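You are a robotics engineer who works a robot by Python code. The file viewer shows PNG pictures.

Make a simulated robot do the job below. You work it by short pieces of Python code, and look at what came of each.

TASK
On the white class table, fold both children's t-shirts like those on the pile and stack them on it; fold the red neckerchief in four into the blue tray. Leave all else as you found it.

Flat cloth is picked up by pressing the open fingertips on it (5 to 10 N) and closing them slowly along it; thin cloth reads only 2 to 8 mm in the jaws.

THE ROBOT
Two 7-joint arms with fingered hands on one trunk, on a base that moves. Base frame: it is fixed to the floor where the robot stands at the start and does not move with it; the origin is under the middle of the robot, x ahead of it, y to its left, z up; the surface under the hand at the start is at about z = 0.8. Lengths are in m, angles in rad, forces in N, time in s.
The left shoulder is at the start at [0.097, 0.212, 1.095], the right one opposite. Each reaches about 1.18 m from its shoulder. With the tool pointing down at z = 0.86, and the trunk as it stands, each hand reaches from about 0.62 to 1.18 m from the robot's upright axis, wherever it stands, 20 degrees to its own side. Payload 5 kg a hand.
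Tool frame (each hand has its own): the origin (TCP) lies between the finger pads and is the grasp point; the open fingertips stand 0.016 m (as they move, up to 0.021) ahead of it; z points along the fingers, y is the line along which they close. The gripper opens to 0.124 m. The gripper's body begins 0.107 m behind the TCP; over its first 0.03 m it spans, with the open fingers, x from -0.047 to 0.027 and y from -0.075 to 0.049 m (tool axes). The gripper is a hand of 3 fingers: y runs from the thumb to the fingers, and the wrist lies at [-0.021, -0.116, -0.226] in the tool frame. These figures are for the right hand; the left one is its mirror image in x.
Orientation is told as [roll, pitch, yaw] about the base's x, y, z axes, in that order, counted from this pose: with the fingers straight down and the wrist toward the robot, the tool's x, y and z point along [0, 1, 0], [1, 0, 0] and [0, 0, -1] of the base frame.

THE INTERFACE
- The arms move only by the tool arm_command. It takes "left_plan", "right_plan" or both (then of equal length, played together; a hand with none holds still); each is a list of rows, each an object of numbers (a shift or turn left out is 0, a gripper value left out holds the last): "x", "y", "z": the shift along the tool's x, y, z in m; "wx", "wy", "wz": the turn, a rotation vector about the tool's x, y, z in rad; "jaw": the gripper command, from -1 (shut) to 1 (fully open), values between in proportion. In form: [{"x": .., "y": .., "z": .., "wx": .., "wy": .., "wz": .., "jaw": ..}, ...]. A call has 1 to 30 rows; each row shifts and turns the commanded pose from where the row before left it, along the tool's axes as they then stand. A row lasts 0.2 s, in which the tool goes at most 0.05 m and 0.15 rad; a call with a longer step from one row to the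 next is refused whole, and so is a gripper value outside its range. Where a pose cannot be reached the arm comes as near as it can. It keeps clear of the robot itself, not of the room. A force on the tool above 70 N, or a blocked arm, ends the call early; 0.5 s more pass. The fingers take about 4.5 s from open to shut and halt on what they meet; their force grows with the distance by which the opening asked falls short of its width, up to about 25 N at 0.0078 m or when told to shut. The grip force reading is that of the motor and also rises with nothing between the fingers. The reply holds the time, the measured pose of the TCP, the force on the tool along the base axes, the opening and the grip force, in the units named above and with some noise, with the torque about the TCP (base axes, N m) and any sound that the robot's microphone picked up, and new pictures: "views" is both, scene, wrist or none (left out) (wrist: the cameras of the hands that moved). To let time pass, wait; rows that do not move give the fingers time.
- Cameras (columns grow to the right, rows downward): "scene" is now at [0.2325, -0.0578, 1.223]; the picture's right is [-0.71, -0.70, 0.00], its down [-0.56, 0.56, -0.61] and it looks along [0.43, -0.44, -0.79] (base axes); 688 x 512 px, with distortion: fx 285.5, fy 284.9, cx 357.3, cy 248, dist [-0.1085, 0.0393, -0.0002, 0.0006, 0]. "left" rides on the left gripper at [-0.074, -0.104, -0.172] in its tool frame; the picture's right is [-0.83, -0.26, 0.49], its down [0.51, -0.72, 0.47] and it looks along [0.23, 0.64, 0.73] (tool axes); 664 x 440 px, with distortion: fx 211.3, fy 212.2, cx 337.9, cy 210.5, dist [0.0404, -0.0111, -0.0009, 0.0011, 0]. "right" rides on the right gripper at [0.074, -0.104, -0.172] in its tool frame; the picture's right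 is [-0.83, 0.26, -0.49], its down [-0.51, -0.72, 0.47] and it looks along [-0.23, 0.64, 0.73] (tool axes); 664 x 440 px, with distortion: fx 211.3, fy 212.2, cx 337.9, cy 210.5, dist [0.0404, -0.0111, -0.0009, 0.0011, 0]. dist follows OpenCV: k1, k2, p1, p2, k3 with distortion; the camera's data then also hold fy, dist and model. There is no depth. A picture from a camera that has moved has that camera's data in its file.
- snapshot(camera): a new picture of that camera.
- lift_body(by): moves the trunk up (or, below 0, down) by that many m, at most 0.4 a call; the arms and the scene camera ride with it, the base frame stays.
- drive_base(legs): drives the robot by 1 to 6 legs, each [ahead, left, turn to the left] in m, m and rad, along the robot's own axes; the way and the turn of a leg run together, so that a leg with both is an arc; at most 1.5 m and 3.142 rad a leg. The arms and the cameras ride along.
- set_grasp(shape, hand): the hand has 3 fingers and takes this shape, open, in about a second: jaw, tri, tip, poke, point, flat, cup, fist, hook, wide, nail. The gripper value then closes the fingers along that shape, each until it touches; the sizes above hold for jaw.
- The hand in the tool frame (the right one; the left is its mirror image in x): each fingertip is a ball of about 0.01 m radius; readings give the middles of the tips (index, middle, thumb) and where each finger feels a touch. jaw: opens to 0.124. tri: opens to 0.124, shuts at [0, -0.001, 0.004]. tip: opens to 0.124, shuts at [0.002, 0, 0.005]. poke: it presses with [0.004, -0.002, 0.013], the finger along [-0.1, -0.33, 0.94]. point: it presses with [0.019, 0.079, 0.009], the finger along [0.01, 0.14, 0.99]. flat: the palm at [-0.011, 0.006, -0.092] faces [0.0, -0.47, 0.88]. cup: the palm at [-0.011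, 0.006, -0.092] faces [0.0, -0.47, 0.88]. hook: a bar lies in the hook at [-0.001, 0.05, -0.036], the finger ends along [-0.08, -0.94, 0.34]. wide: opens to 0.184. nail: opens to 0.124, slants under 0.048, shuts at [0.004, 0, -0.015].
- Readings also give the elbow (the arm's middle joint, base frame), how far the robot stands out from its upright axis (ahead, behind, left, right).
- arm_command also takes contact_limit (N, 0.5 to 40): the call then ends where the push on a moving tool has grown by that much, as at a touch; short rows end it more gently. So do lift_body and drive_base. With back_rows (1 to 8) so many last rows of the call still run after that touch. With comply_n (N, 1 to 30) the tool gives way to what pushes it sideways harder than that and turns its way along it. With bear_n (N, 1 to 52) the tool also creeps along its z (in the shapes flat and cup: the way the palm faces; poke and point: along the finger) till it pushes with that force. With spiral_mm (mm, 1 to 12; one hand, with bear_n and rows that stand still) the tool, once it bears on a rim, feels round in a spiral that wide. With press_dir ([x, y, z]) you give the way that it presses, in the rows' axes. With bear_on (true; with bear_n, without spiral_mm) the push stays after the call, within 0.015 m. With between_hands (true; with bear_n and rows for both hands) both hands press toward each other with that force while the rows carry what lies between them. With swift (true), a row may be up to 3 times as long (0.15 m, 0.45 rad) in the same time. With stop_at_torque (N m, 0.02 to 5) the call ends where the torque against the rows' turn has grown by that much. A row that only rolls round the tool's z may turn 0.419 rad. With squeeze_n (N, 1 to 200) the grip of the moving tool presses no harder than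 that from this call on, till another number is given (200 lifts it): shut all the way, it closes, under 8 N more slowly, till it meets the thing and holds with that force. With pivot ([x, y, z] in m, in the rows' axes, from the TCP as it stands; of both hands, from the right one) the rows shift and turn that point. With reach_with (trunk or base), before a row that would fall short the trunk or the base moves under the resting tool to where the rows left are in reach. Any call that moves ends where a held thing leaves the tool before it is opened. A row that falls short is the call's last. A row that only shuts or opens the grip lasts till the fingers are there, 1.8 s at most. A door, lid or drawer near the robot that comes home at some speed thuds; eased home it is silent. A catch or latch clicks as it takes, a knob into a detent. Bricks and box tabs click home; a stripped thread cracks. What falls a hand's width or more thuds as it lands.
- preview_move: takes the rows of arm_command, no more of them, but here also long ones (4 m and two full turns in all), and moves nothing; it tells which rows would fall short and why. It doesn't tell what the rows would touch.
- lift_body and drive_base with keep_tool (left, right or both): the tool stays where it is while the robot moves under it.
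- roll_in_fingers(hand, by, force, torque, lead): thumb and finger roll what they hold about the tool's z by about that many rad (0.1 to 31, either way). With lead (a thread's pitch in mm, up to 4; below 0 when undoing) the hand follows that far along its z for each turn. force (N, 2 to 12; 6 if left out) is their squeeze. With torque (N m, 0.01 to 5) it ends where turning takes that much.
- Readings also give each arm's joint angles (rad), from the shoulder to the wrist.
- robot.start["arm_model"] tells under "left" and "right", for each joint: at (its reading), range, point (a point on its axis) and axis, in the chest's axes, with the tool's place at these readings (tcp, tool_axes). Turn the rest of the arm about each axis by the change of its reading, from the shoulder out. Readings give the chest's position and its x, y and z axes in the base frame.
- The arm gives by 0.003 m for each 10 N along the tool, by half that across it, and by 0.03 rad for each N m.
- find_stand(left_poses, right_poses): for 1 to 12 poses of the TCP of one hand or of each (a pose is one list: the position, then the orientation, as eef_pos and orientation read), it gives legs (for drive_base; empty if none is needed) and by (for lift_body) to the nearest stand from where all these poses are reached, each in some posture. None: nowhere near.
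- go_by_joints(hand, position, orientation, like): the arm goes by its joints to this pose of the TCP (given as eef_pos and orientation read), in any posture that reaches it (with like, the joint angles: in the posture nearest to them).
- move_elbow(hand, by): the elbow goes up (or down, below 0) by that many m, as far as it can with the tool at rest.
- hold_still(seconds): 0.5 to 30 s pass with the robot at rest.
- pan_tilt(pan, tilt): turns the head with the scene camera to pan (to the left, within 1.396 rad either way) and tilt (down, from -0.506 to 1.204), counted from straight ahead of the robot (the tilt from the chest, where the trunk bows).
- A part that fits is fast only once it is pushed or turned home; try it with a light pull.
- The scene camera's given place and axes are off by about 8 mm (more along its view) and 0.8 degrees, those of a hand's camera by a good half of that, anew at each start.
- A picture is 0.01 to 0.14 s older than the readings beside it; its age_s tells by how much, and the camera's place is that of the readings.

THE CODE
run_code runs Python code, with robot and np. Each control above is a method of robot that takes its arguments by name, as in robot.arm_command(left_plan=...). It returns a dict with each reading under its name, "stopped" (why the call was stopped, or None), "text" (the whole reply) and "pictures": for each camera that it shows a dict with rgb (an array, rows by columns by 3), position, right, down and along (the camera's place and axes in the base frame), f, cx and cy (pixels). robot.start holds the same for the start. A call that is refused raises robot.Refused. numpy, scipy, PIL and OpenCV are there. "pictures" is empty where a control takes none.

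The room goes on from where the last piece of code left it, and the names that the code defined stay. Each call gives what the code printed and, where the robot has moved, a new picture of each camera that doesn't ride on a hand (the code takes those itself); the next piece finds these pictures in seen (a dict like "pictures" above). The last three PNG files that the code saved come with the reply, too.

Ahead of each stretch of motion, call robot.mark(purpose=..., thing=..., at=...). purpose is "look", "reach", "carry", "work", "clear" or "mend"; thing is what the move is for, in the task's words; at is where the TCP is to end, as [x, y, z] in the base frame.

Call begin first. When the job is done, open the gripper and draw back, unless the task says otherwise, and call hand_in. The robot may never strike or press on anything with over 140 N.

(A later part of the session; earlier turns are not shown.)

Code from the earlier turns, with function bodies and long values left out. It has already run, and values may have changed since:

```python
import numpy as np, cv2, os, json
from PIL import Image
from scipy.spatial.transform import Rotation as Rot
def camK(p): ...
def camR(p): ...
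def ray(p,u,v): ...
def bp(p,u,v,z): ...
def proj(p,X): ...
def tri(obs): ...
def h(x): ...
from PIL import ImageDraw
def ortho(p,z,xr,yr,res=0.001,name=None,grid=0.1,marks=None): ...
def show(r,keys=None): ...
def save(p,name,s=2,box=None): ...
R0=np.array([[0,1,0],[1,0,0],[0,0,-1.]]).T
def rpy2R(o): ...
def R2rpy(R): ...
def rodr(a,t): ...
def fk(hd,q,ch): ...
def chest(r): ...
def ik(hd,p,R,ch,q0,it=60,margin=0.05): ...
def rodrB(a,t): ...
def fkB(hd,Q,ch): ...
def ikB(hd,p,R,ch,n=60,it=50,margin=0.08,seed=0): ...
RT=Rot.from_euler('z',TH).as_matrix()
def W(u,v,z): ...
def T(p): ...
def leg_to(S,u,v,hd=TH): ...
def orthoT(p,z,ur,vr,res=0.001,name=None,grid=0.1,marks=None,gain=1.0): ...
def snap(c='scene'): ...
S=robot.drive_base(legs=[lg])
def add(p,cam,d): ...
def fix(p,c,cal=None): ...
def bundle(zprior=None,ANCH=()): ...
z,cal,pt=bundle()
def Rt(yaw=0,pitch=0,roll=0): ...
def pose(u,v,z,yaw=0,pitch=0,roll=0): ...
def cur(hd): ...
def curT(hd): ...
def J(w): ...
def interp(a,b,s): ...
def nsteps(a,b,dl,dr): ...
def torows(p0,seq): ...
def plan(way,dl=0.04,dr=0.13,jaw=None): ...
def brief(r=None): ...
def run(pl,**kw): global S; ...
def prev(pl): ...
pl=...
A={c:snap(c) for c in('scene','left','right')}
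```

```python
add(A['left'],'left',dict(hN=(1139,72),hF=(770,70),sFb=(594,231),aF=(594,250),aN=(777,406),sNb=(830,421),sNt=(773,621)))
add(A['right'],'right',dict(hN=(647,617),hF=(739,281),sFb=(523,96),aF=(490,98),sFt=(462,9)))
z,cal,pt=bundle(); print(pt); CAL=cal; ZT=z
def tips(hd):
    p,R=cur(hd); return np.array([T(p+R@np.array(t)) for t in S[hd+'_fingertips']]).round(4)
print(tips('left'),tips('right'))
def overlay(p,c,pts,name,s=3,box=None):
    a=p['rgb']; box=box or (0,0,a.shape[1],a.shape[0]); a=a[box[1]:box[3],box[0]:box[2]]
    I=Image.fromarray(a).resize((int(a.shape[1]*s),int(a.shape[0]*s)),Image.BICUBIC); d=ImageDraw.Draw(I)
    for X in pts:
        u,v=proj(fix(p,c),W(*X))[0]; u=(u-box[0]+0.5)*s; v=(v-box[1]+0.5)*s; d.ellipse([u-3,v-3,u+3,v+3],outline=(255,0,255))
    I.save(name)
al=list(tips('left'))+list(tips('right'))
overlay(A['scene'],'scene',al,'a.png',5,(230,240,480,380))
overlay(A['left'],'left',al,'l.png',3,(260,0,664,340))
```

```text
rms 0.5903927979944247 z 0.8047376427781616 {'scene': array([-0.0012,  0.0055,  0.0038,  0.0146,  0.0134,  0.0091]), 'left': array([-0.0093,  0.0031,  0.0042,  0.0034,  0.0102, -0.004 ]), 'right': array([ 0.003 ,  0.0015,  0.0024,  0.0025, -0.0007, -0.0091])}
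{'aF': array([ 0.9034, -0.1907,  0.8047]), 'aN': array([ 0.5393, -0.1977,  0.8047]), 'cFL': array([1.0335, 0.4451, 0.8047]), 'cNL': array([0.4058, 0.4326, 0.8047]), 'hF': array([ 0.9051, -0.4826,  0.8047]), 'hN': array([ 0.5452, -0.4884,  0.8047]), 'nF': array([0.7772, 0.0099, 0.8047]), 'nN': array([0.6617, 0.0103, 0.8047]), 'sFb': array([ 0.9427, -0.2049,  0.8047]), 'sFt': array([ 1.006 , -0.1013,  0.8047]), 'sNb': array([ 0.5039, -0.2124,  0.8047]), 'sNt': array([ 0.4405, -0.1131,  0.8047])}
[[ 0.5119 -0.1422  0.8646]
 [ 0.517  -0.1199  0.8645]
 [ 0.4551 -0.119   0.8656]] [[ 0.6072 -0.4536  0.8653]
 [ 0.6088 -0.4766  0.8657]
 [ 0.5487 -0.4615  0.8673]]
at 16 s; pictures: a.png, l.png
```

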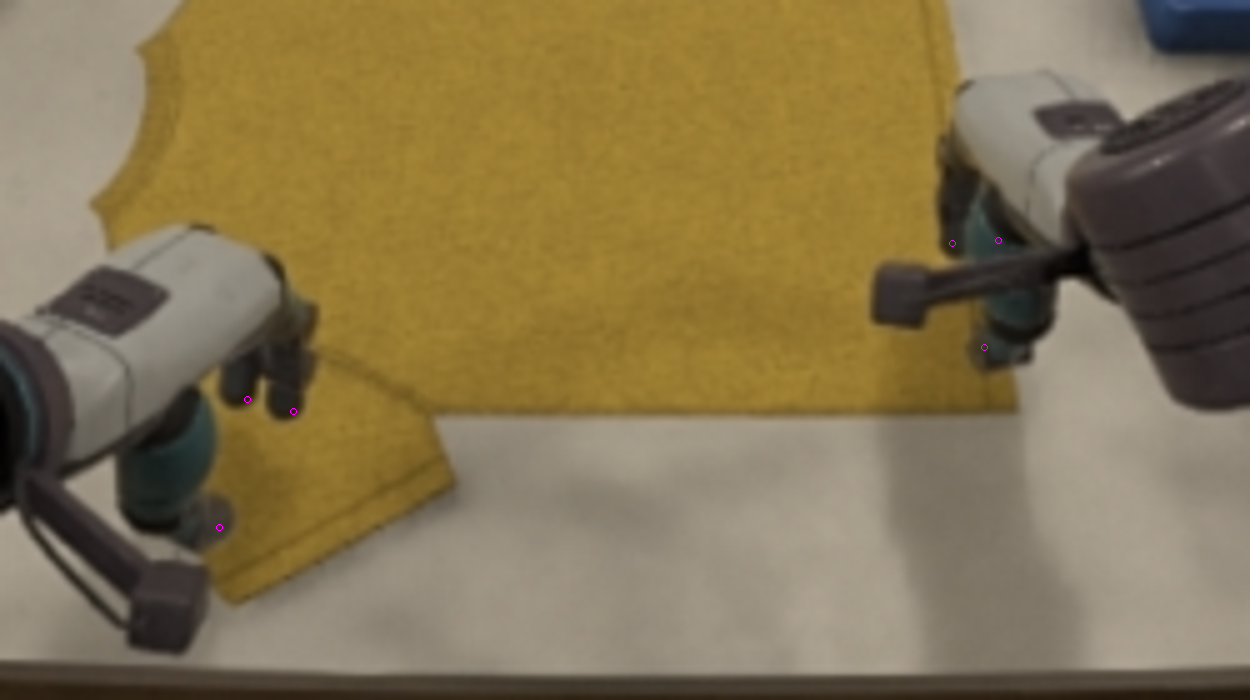

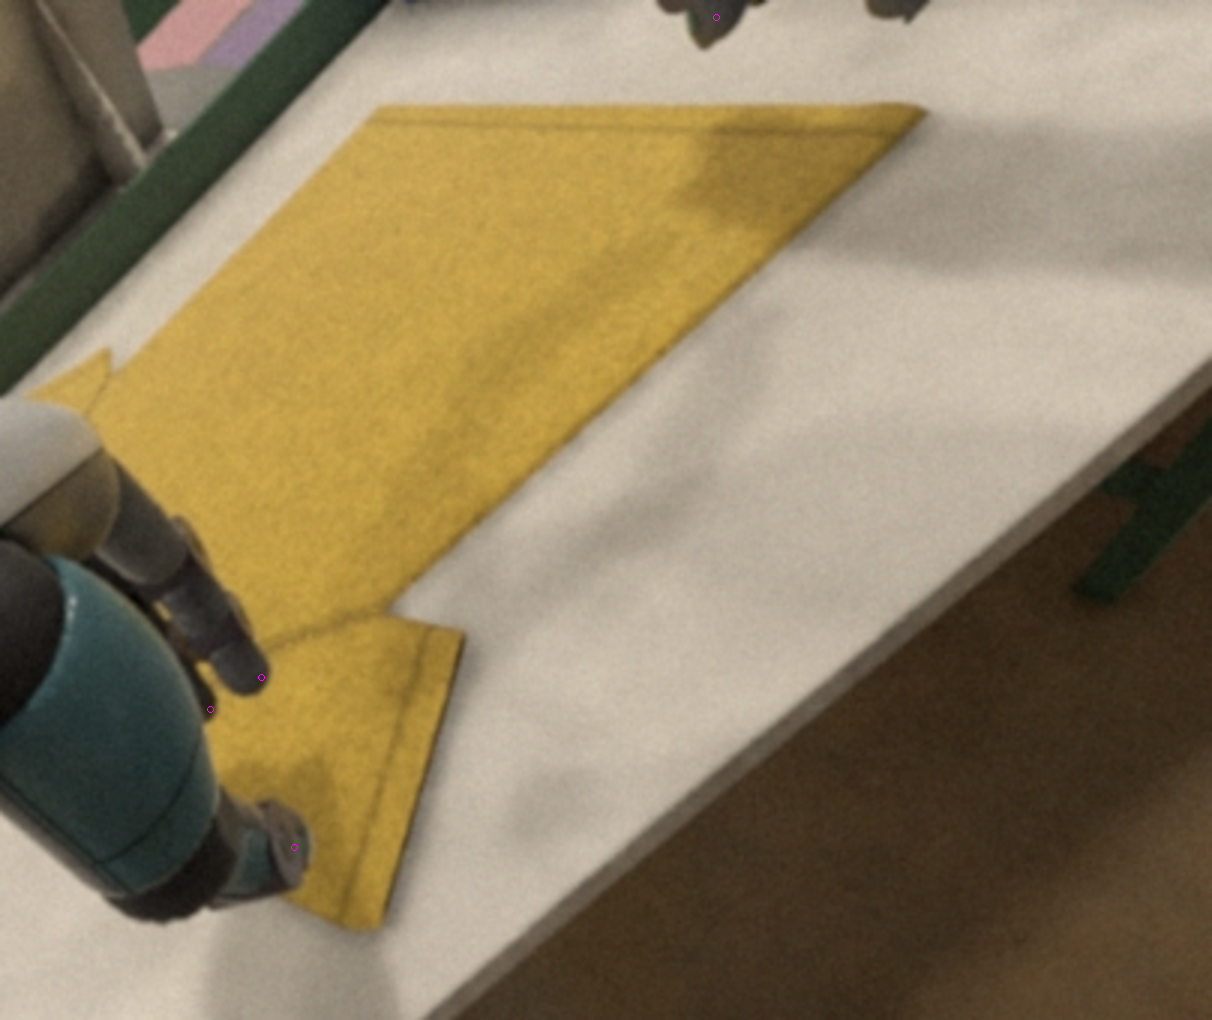

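```python
pl=plan({'left':[pose(0.486,-0.129,0.84,-0.25,-0.022),pose(0.486,-0.129,0.81,-0.25,-0.022)],'right':[pose(0.581,-0.462,0.84,0,-0.03),pose(0.581,-0.462,0.81,0,-0.03)]},dl=[0.02,0.004])
run(pl,contact_limit=3)
S=robot.arm_command(left_plan=[{}]*4,right_plan=[{}]*4,bear_n=7); brief(); print(S['text'])
```

```text
t 18.8 stopped stopped in row 10 (right hand): the force on the tool changed by as much as was asked; the commanded pose now lies on the row's line, as far along as the tool got
  left [ 0.4856 -0.1292  0.8191 -0.25   -0.018  -0.003 ] F [0.3, -0.2, -0.5] w 0.0399 g 0.0 elb [0.2  0.32 1.11]
  right [ 0.5815 -0.461   0.8195 -0.007  -0.026  -0.    ] F [-0.3, 0.2, 1.7] w 0.0407 g 0.0 elb [ 0.47 -0.82  1.33]
t 20.1 stopped None
  left [ 0.4852 -0.1292  0.816  -0.252  -0.016  -0.004 ] F [1.8, 0.0, 8.5] w 0.0403 g 0.1 elb [0.2  0.32 1.11]
  right [ 0.5812 -0.4612  0.8194 -0.007  -0.023   0.002 ] F [-0.2, -0.1, 9.4] w 0.0391 g 0.0 elb [ 0.47 -0.82  1.33]
time: 20.1
left_eef_pos: [0.3875, -0.3193, 0.816]
left_orientation: [-0.004, -0.016, -0.681]
left_contact_force: [1.8, 0.0, 8.5]
left_mean force: [0.93, -0.01, 5.43]
left_moment: [0.2, 0.26, -0.04]
left_gripper_width: 0.0403
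left_gripper_force: 0.1
left_shape: jaw
left_fingertips: [[-0.0083, 0.0299, 0.0053], [0.0146, 0.0293, 0.0054], [0.0009, -0.0301, 0.003]]
left_joint angles: [0.73, 1.127, -1.133, 2.409, 0.202, -1.122, 1.124]
left_elbow: [0.3121, 0.2099, 1.1092]
right_eef_pos: [0.3367, -0.6612, 0.8194]
right_orientation: [0.002, -0.023, -0.436]
right_contact_force: [-0.2, -0.1, 9.4]
right_mean force: [-0.04, 0.43, 6.35]
right_moment: [0.15, 0.26, 0.0]
right_gripper_width: 0.0391
right_gripper_force: 0.0
right_shape: jaw
right_fingertips: [[0.0078, 0.029, 0.0056], [-0.0152, 0.0305, 0.0052], [0.0004, -0.0315, 0.0041]]
right_touch: [-, -, [0.0052, -0.0351, 0.0165]]
right_joint angles: [-1.134, 2.424, 0.67, 2.253, 0.288, -1.127, 2.108]
right_elbow: [0.0878, -0.939, 1.331]
left joints allow a turn about the tool's z of: [4.712, -1.047]
right joints allow a turn about the tool's z of: [0.349, -2.793]
trunk travel left (down, up): [-0.504, 0.059]
robot x, y, heading: [-0.0889, -0.3017, -0.425]
stands out: [0.61, 0.26, 0.71, 0.6]
chest position: [-0.0625, -0.3118, 1.3249]
chest axes: [[0.8621, -0.3914, -0.3219], [0.4134, 0.9106, -0.0001], [0.2931, -0.133, 0.9468]]
head pan, tilt: [0.0, 0.848]
at 20 s; pictures: scene
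```

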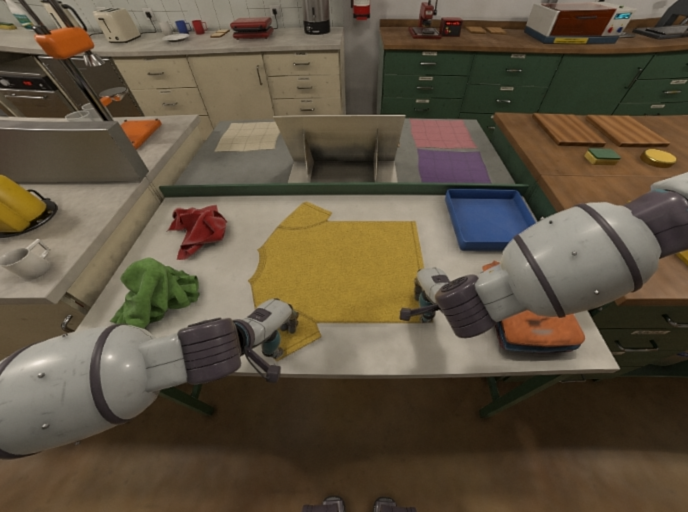

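```python
ZT=0.802
lp=[{'wx':0.02},{'wx':0.018},{}]+[{'y':0.002,'jaw':-1}]*8+[{'jaw':-1}]*3
rp=[{'wx':0.022},{'wx':0.02},{}]+[{'y':0.002,'jaw':-1}]*8+[{'jaw':-1}]*3
S=robot.arm_command(left_plan=lp,right_plan=rp,bear_n=7); brief(); show(S,['touch','moment','fingertips'])
A={c:snap(c) for c in('scene','left','right')}
save(A['left'],'l.png',4,(220,130,520,380)); save(A['right'],'r.png',4,(150,130,450,380)); save(A['scene'],'a.png',3,(150,120,560,420))
```

```text
t 23.4 stopped None
  left [ 0.5004 -0.1339  0.8163 -0.252   0.017  -0.003 ] F [-0.6, 0.5, 5.9] w 0.0 g 24.9 elb [0.21 0.31 1.1 ]
  right [ 0.5976 -0.4611  0.8187 -0.007   0.011   0.004 ] F [-0.7, 0.3, 5.6] w 0.0 g 24.7 elb [ 0.47 -0.81  1.34]
left_moment [0.04, 0.04, -0.01]
left_fingertips [[-0.0155, 0.0004, 0.0039], [0.0153, 0.0061, 0.0051], [0.0012, -0.0087, 0.0037]]
right_moment [0.01, -0.01, 0.0]
right_fingertips [[0.0039, 0.0059, 0.0049], [-0.0155, 0.0038, 0.0023], [-0.0021, -0.0118, 0.0026]]
at 24 s; pictures: scene, l.png, r.png, a.png
```

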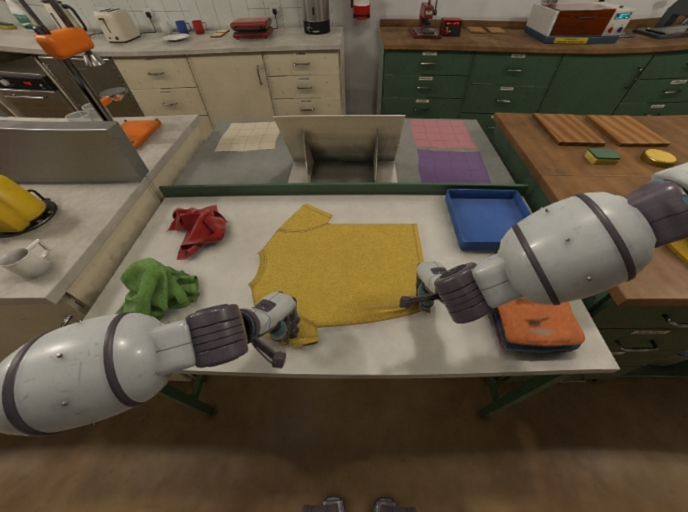

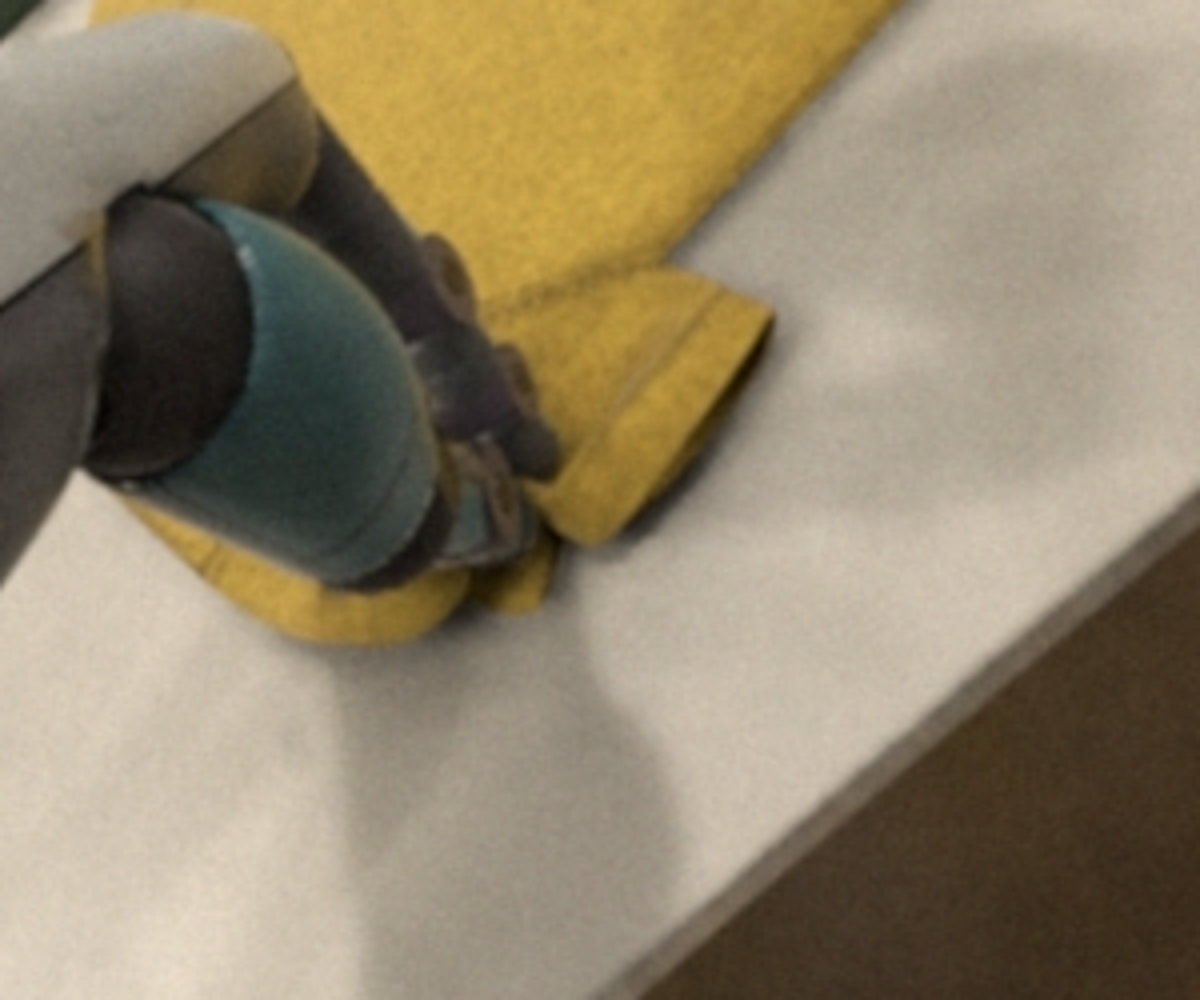

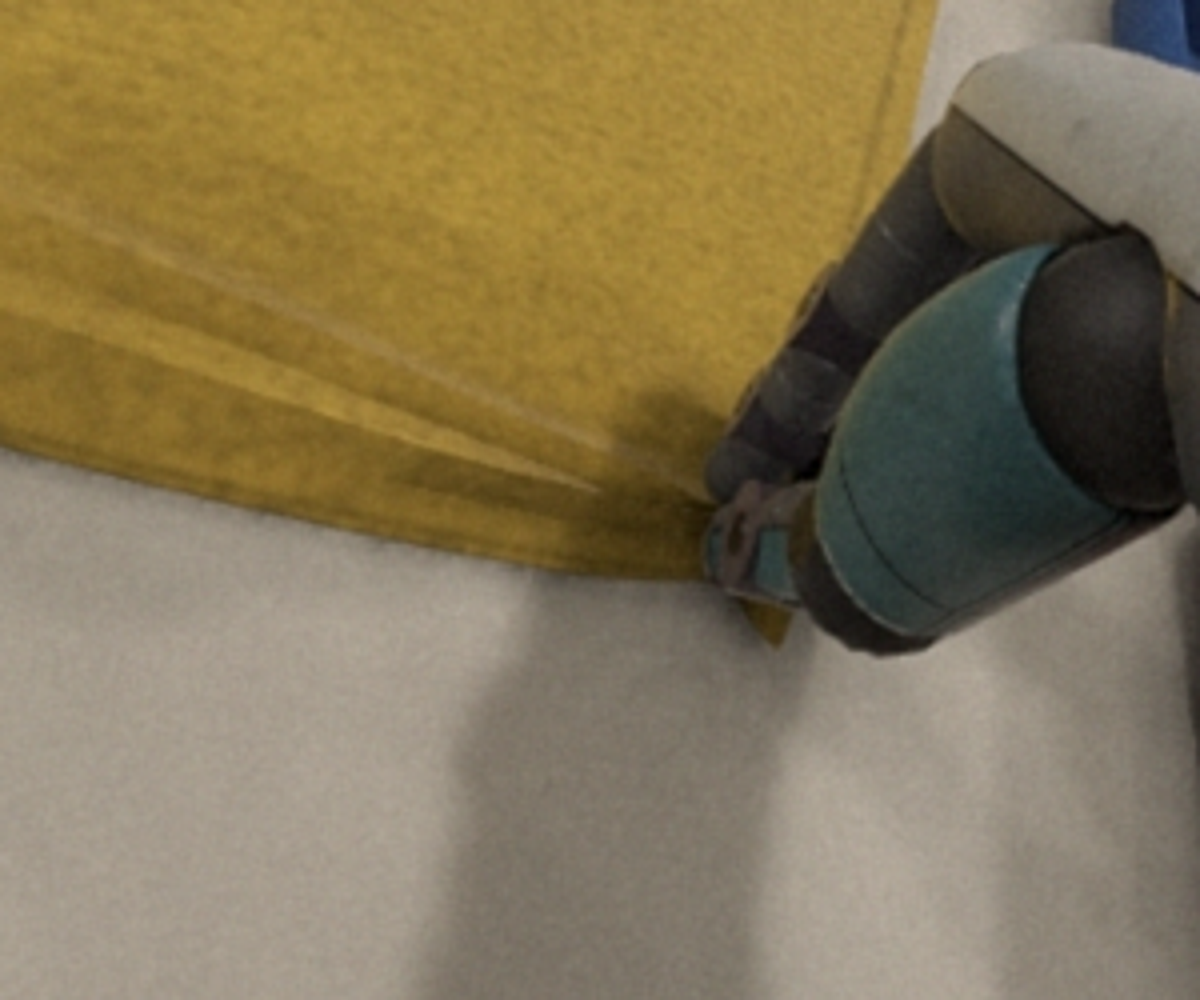

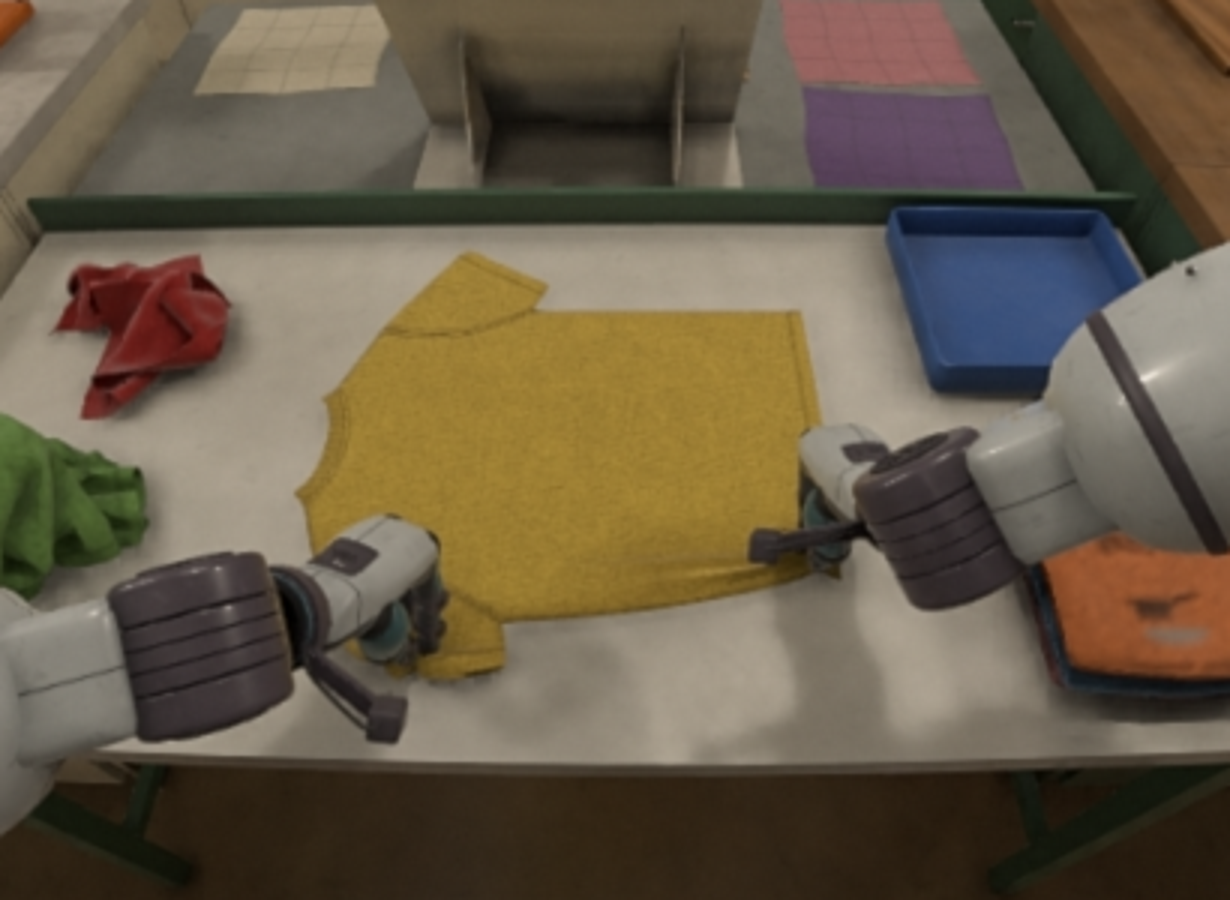

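```python
def arc(u0,v0,u1,v1,hgt,z0,z1,yaw0,yaw1,p0,p1,ss):
    out=[]
    for s in ss:
        a=np.pi*s; c=(1-np.cos(a))/2
        out.append(pose(u0+(u1-u0)*c,v0+(v1-v0)*c,z0+(z1-z0)*c+hgt*np.sin(a),yaw0+(yaw1-yaw0)*s,p0+(p1-p0)*s))
    return out
ss=np.linspace(0,1,13)[1:]
aL=arc(0.5004,-0.134,0.735,-0.13,0.085,0.818,0.832,-0.25,0.0,0.017,0.7,ss)
aR=arc(0.5976,-0.461,0.655,-0.461,0.03,0.82,0.832,0,0,0.011,0.7,ss)
prev(plan({'left':aL,'right':aR}))
```

```text
12 rows; every row is in reach
left fingertips at the last pose, as now bent (base frame): [[0.611, -0.432, 0.823], [0.623, -0.41, 0.82], [0.609, -0.417, 0.831]]
right fingertips at the last pose, as now bent (base frame): [[0.406, -0.688, 0.822], [0.397, -0.707, 0.824], [0.392, -0.69, 0.835]]
at 25 s; pictures: scene
```

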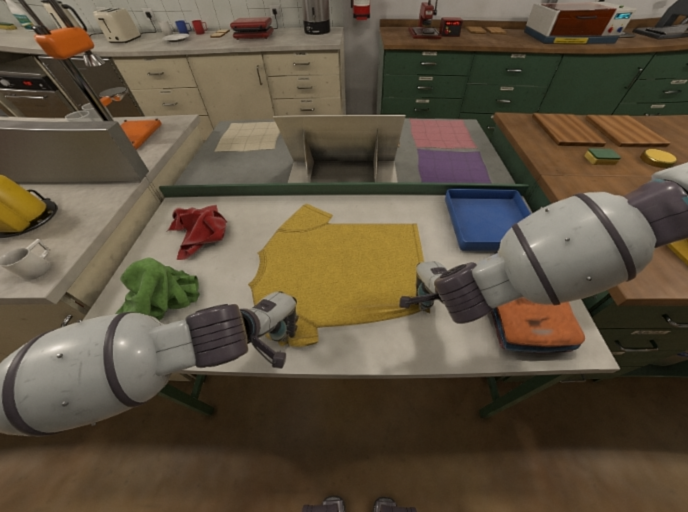

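```python
def look(cams=('left','right','scene'),sb=(150,120,560,420),s=2):
    global A
    A={c:snap(c) for c in('scene','left','right')}
    if 'left' in cams: save(A['left'],'l.png',s)
    if 'right' in cams: save(A['right'],'r.png',s)
    if 'scene' in cams: save(A['scene'],'a.png',3,sb)
robot.mark(purpose='work',thing='yellow t-shirt: fold the near side in',at=list(W(0.735,-0.13,0.832)))
run(plan({'left':aL[:6],'right':aR[:6]})); look()
```

```text
t 27.0 stopped None
  left [ 0.6194 -0.131   0.9057 -0.123   0.356   0.002 ] F [0.5, -0.1, -0.6] w 0.0 g 25.4 elb [0.34 0.25 1.1 ]
  right [ 0.6268 -0.4617  0.8523  0.003   0.358  -0.005 ] F [0.1, 0.1, 0.2] w 0.0 g 25.1 elb [ 0.48 -0.79  1.4 ]
at 28 s; pictures: scene, l.png, r.png, a.png
```

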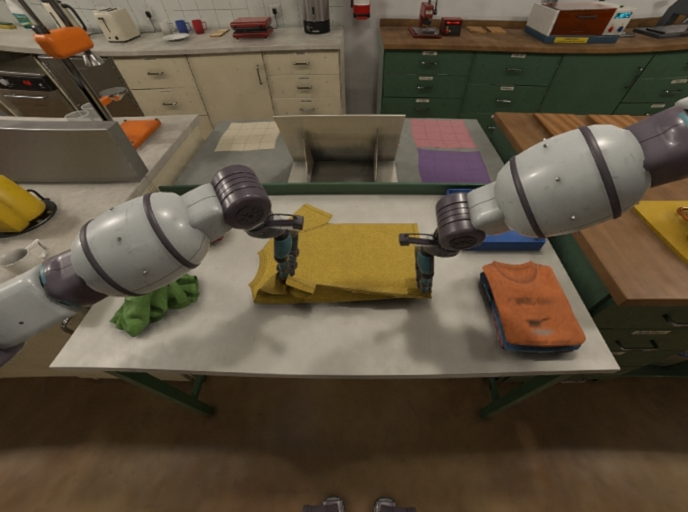

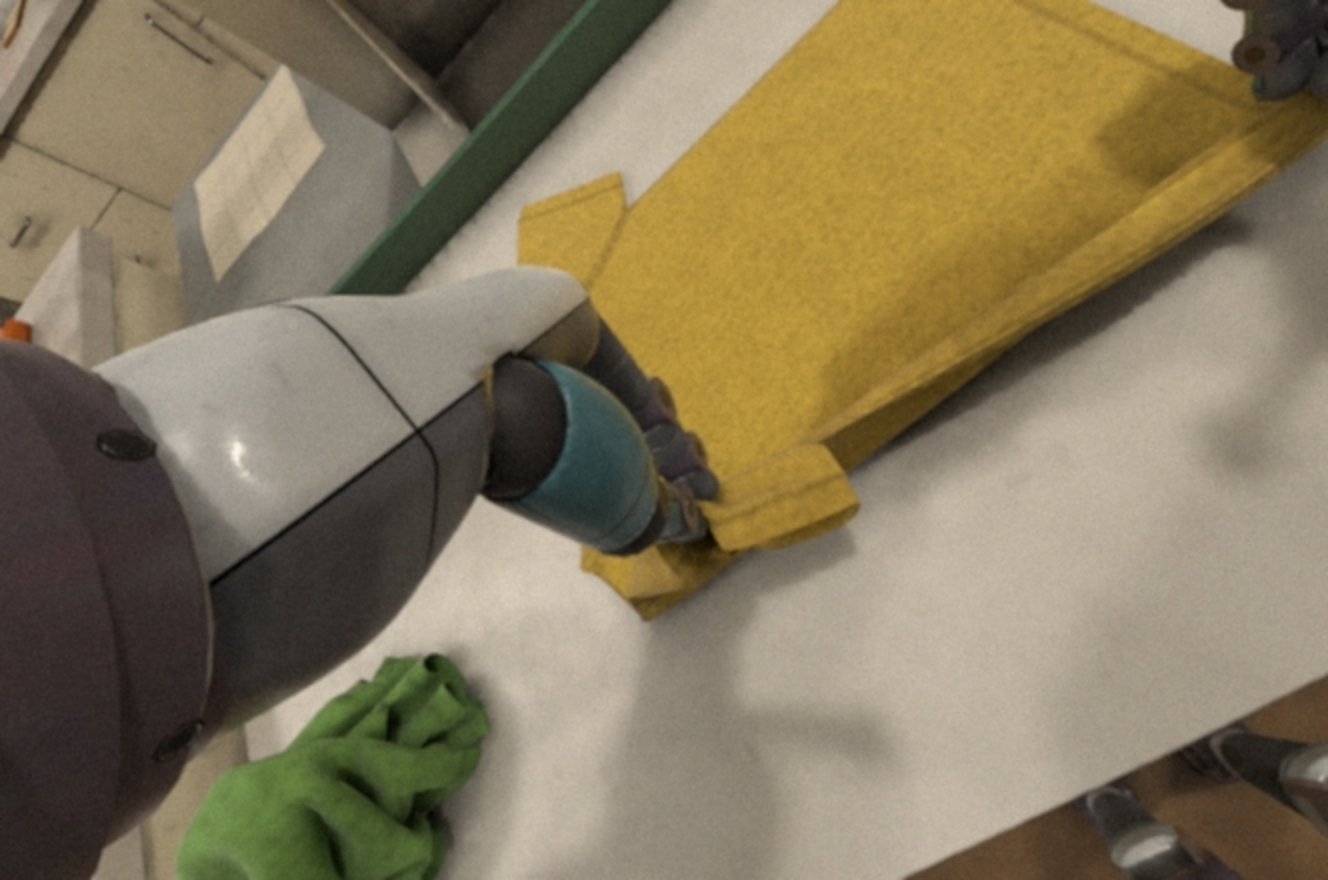

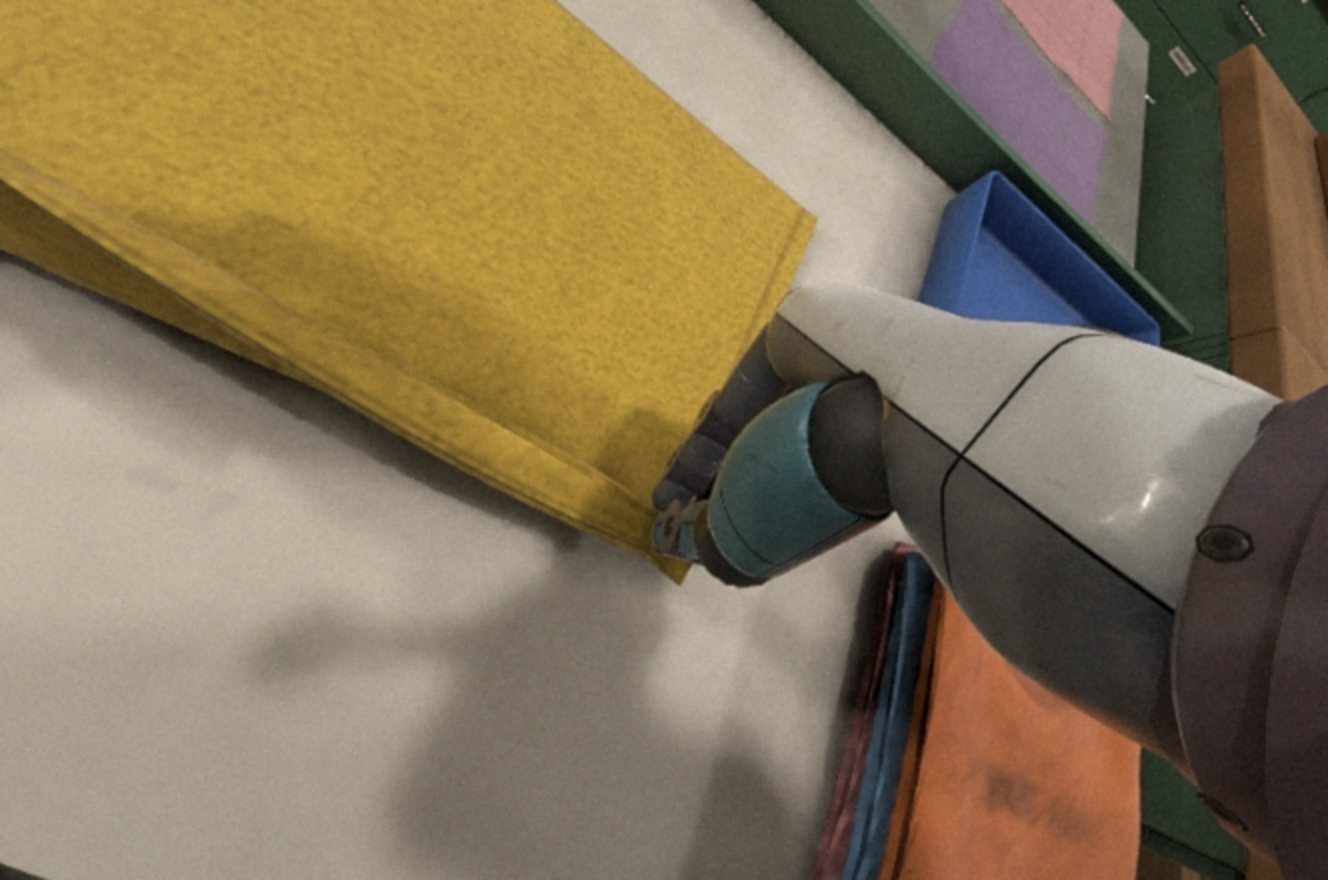

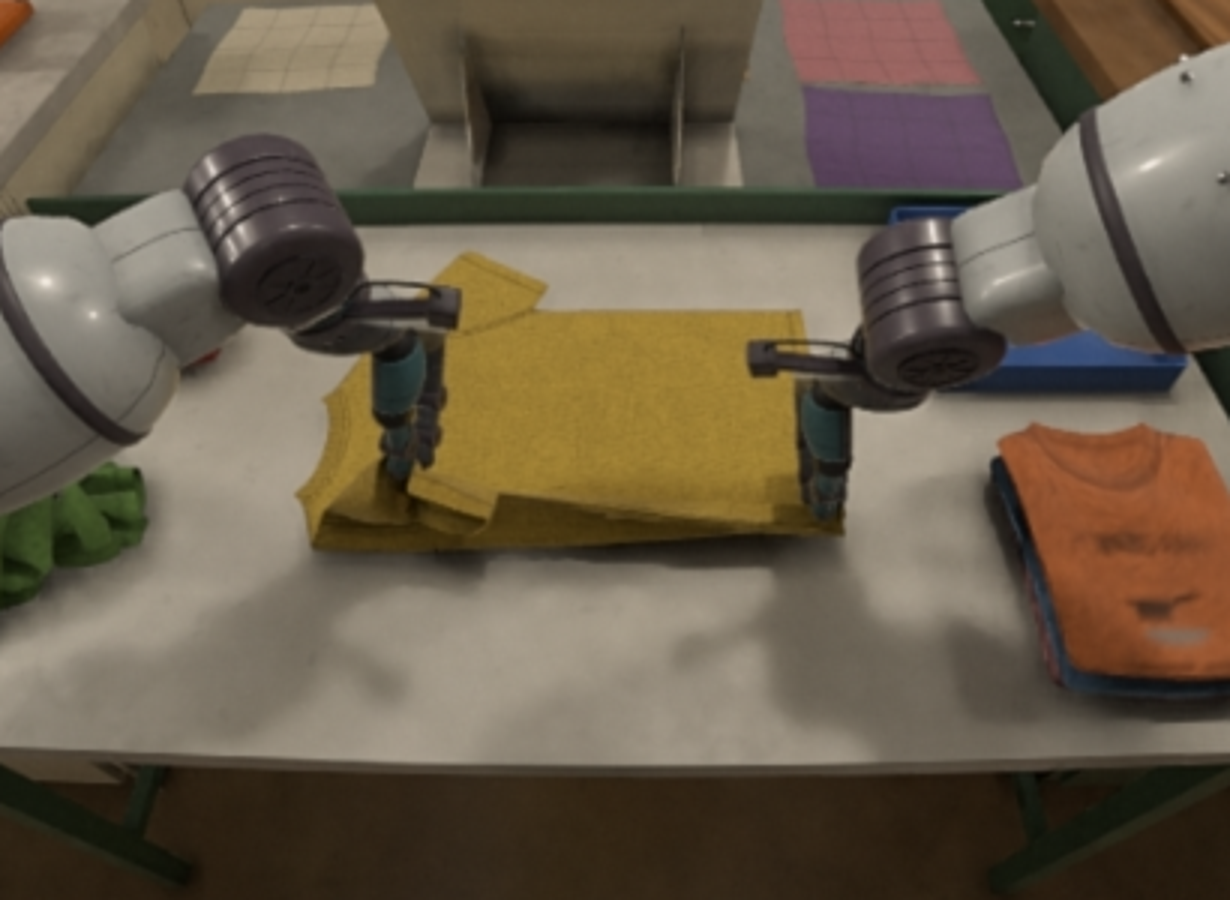

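```python
for pe in(1.0,1.2,1.4):
    ss2=np.linspace(0,1,8)[1:]
    bL=[pose(0.619+(0.742-0.619)*np.sin(s*np.pi/2),-0.131,0.848+(0.906-0.848)*np.cos(s*np.pi/2),-0.123*(1-s),0.356+(pe-0.356)*s) for s in ss2]
    bR=[pose(0.627+(0.668-0.627)*np.sin(s*np.pi/2),-0.4617,0.846+(0.852-0.846)*np.cos(s*np.pi/2),0,0.356+(pe-0.356)*s) for s in ss2]
    print(pe); prev(plan({'left':bL,'right':bR},dr=0.15))
```

```text
1.0
7 rows; right hand would fall short: row 6, 7 (row 6: joint 1, 2 at its end (1 is at the shoulder); short by 0.003 m and 0.052 rad; another posture of the arm reaches the last pose; with reach_with the robot looks for a place from which the rows are in reach)
left fingertips at the last pose, as now bent (base frame): [[0.613, -0.435, 0.844], [0.625, -0.411, 0.84], [0.614, -0.42, 0.854]]
right fingertips at the last pose, as now bent (base frame): [[0.415, -0.692, 0.84], [0.407, -0.712, 0.842], [0.406, -0.696, 0.855]]
1.2
7 rows; right hand would fall short: row 5, 6, 7 (row 5: joint 1, 2 at its end (1 is at the shoulder); short by 0.004 m and 0.087 rad; another posture of the arm reaches the last pose; with reach_with the robot looks for a place from which the rows are in reach)
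left fingertips at the last pose, as now bent (base frame): [[0.612, -0.435, 0.844], [0.624, -0.41, 0.84], [0.615, -0.421, 0.855]]
right fingertips at the last pose, as now bent (base frame): [[0.414, -0.692, 0.841], [0.407, -0.712, 0.842], [0.407, -0.697, 0.856]]
1.4
14 rows; right hand would fall short: row 8, 9, 10, 11, 12, 13, 14 (row 8: joint 1, 2 at its end (1 is at the shoulder); short by 0.004 m and 0.07 rad; another posture of the arm reaches the last pose; with reach_with the robot looks for a place from which the rows are in reach)
left fingertips at the last pose, as now bent (base frame): [[0.611, -0.434, 0.845], [0.622, -0.41, 0.841], [0.616, -0.421, 0.856]]
right fingertips at the last pose, as now bent (base frame): [[0.413, -0.691, 0.841], [0.406, -0.711, 0.842], [0.409, -0.697, 0.857]]
at 32 s; pictures: scene
```

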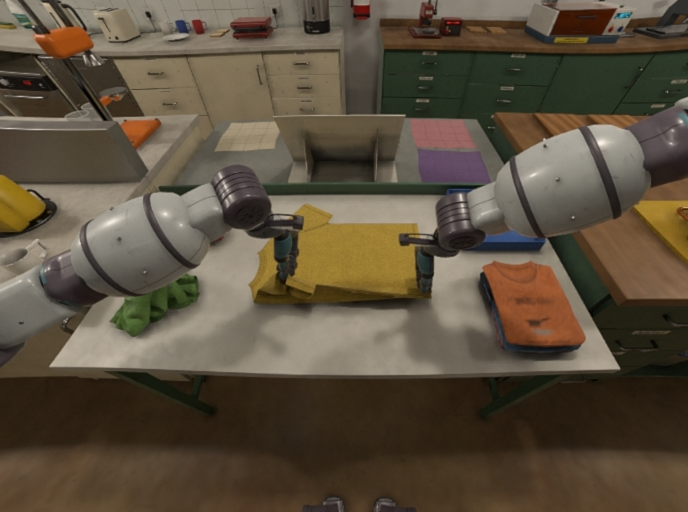

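```python
S=robot.move_elbow(hand='right',by=-0.24); brief(); show(S,['joint ang'])
pe=1.2
bL=[pose(0.619+(0.742-0.619)*np.sin(s*np.pi/2),-0.131,0.848+(0.906-0.848)*np.cos(s*np.pi/2),-0.123*(1-s),0.356+(pe-0.356)*s) for s in ss2]
bR=[pose(0.627+(0.668-0.627)*np.sin(s*np.pi/2),-0.4617,0.846+(0.852-0.846)*np.cos(s*np.pi/2),0,0.356+(pe-0.356)*s) for s in ss2]
pl=plan({'left':bL,'right':bR},dr=0.15)
def ok(pl):
    t=robot.preview_move(**{k:v[:30] for k,v in pl.items()})['text']; g='every row is in reach' in t
    if not g: print(t)
    return g
if ok(pl): run(pl,contact_limit=8); look()
```

```text
t 37.5 stopped None
  left [ 0.6195 -0.1312  0.9061 -0.123   0.354   0.    ] F [0.4, -0.2, -0.1] w 0.0 g 24.8 elb [0.34 0.25 1.11]
  right [ 0.6266 -0.4619  0.8528  0.003   0.356  -0.003 ] F [0.2, 0.6, 0.1] w 0.0 g 24.8 elb [ 0.45 -0.84  1.33]
left_joint angles [1.131, 0.885, -1.014, 2.089, 0.904, -1.543, 0.895]
right_joint angles [-1.162, 2.356, 0.969, 2.028, 1.035, -1.002, 1.447]
right hand would fall short: row 5, 6, 7 (row 5: joint 1, 2 at its end (1 is at the shoulder); short by 0.005 m and 0.105 rad; another posture of the arm reaches the last pose; with reach_with the robot looks for a place from which the rows are in reach)
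left fingertips at the last pose, as now bent (base frame): [[0.612, -0.434, 0.844], [0.624, -0.41, 0.84], [0.615, -0.42, 0.854]]
right fingertips at the last pose, as now bent (base frame): [[0.414, -0.692, 0.84], [0.407, -0.711, 0.842], [0.408, -0.696, 0.856]]
at 38 s; pictures: scene
```

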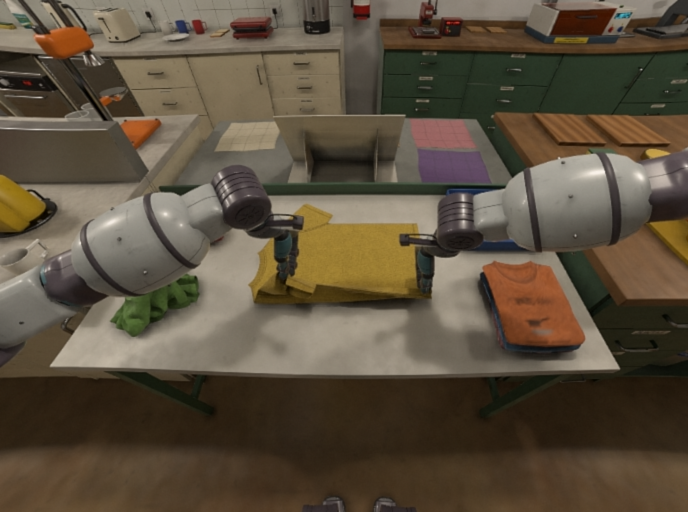

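```python
for pr,yr,rr in((0.85,0,0),(1.0,0.2,0),(1.0,-0.2,0),(1.1,0.3,0),(1.0,0,0.25),(1.0,0,-0.25)):
    bR=[pose(0.627+(0.668-0.627)*np.sin(s*np.pi/2),-0.4617,0.842+(0.852-0.842)*np.cos(s*np.pi/2),yr*s,0.356+(pr-0.356)*s,rr*s) for s in ss2]
    print(pr,yr,rr,ok(plan({'right':bR},dr=0.15)))
```

```text
0.85 0 0 True
right hand would fall short: row 6, 7 (row 6: joint 1, 2 at its end (1 is at the shoulder); short by 0.004 m and 0.087 rad; another posture of the arm reaches the last pose; with reach_with the robot looks for a place from which the rows are in reach)
right fingertips at the last pose, as now bent (base frame): [[0.414, -0.692, 0.835], [0.411, -0.713, 0.837], [0.406, -0.697, 0.85]]
1.0 0.2 0 False
right hand would fall short: row 7 (row 7: joint 1, 2 at its end (1 is at the shoulder); short by 0.004 m and 0.105 rad; another posture of the arm reaches the last pose; with reach_with the robot looks for a place from which the rows are in reach)
right fingertips at the last pose, as now bent (base frame): [[0.416, -0.693, 0.835], [0.405, -0.71, 0.837], [0.407, -0.694, 0.85]]
1.0 -0.2 0 False
right hand would fall short: row 5, 6, 7 (row 5: joint 1, 2 at its end (1 is at the shoulder); short by 0.005 m and 0.105 rad; another posture of the arm reaches the last pose; with reach_with the robot looks for a place from which the rows are in reach)
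right fingertips at the last pose, as now bent (base frame): [[0.413, -0.692, 0.836], [0.412, -0.713, 0.837], [0.407, -0.698, 0.851]]
1.1 0.3 0 False
1.0 0 0.25 True
right hand would fall short: row 5, 6, 7 (row 5: joint 1, 2 at its end (1 is at the shoulder); short by 0.005 m and 0.087 rad; another posture of the arm reaches the last pose; with reach_with the robot looks for a place from which the rows are in reach)
right fingertips at the last pose, as now bent (base frame): [[0.414, -0.693, 0.835], [0.411, -0.714, 0.84], [0.406, -0.697, 0.85]]
1.0 0 -0.25 False
at 38 s; pictures: scene
```

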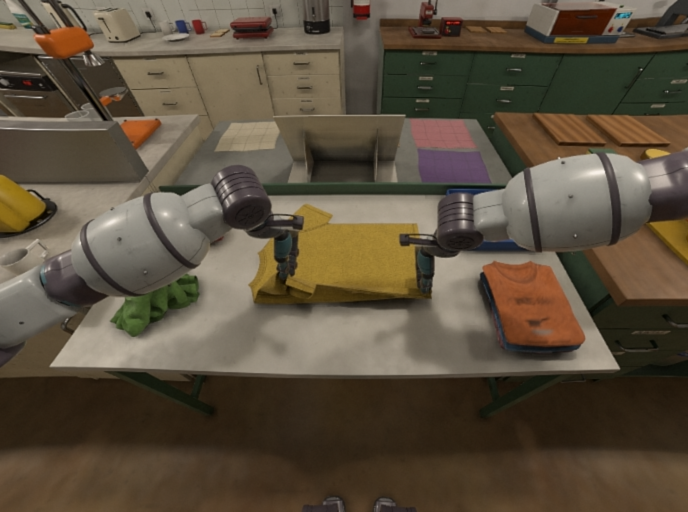

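```python
pr,yr,rr=1.0,0,0.25
bR=[pose(0.627+(0.668-0.627)*np.sin(s*np.pi/2),-0.4617,0.842+(0.852-0.842)*np.cos(s*np.pi/2),yr*s,0.356+(pr-0.356)*s,rr*s) for s in ss2]
pl=plan({'left':bL,'right':bR},dr=0.15)
if ok(pl): run(pl); look(); orthoT(fix(A['scene'],'scene'),0.81,(0.45,1.05),(-0.6,0.1),0.0007,'a.png',grid=0.05,gain=1.3);
```

```text
t 40.1 stopped None
  left [ 0.7409 -0.1303  0.8479  0.008   1.205   0.009 ] F [0.6, 0.1, -0.4] w 0.0 g 25.2 elb [0.51 0.05 1.13]
  right [ 0.6661 -0.4624  0.8433 -0.002   0.983   0.246 ] F [0.0, 0.1, 0.2] w 0.0 g 24.9 elb [ 0.51 -0.76  1.33]
at 41 s; pictures: scene, l.png, r.png, a.png
```

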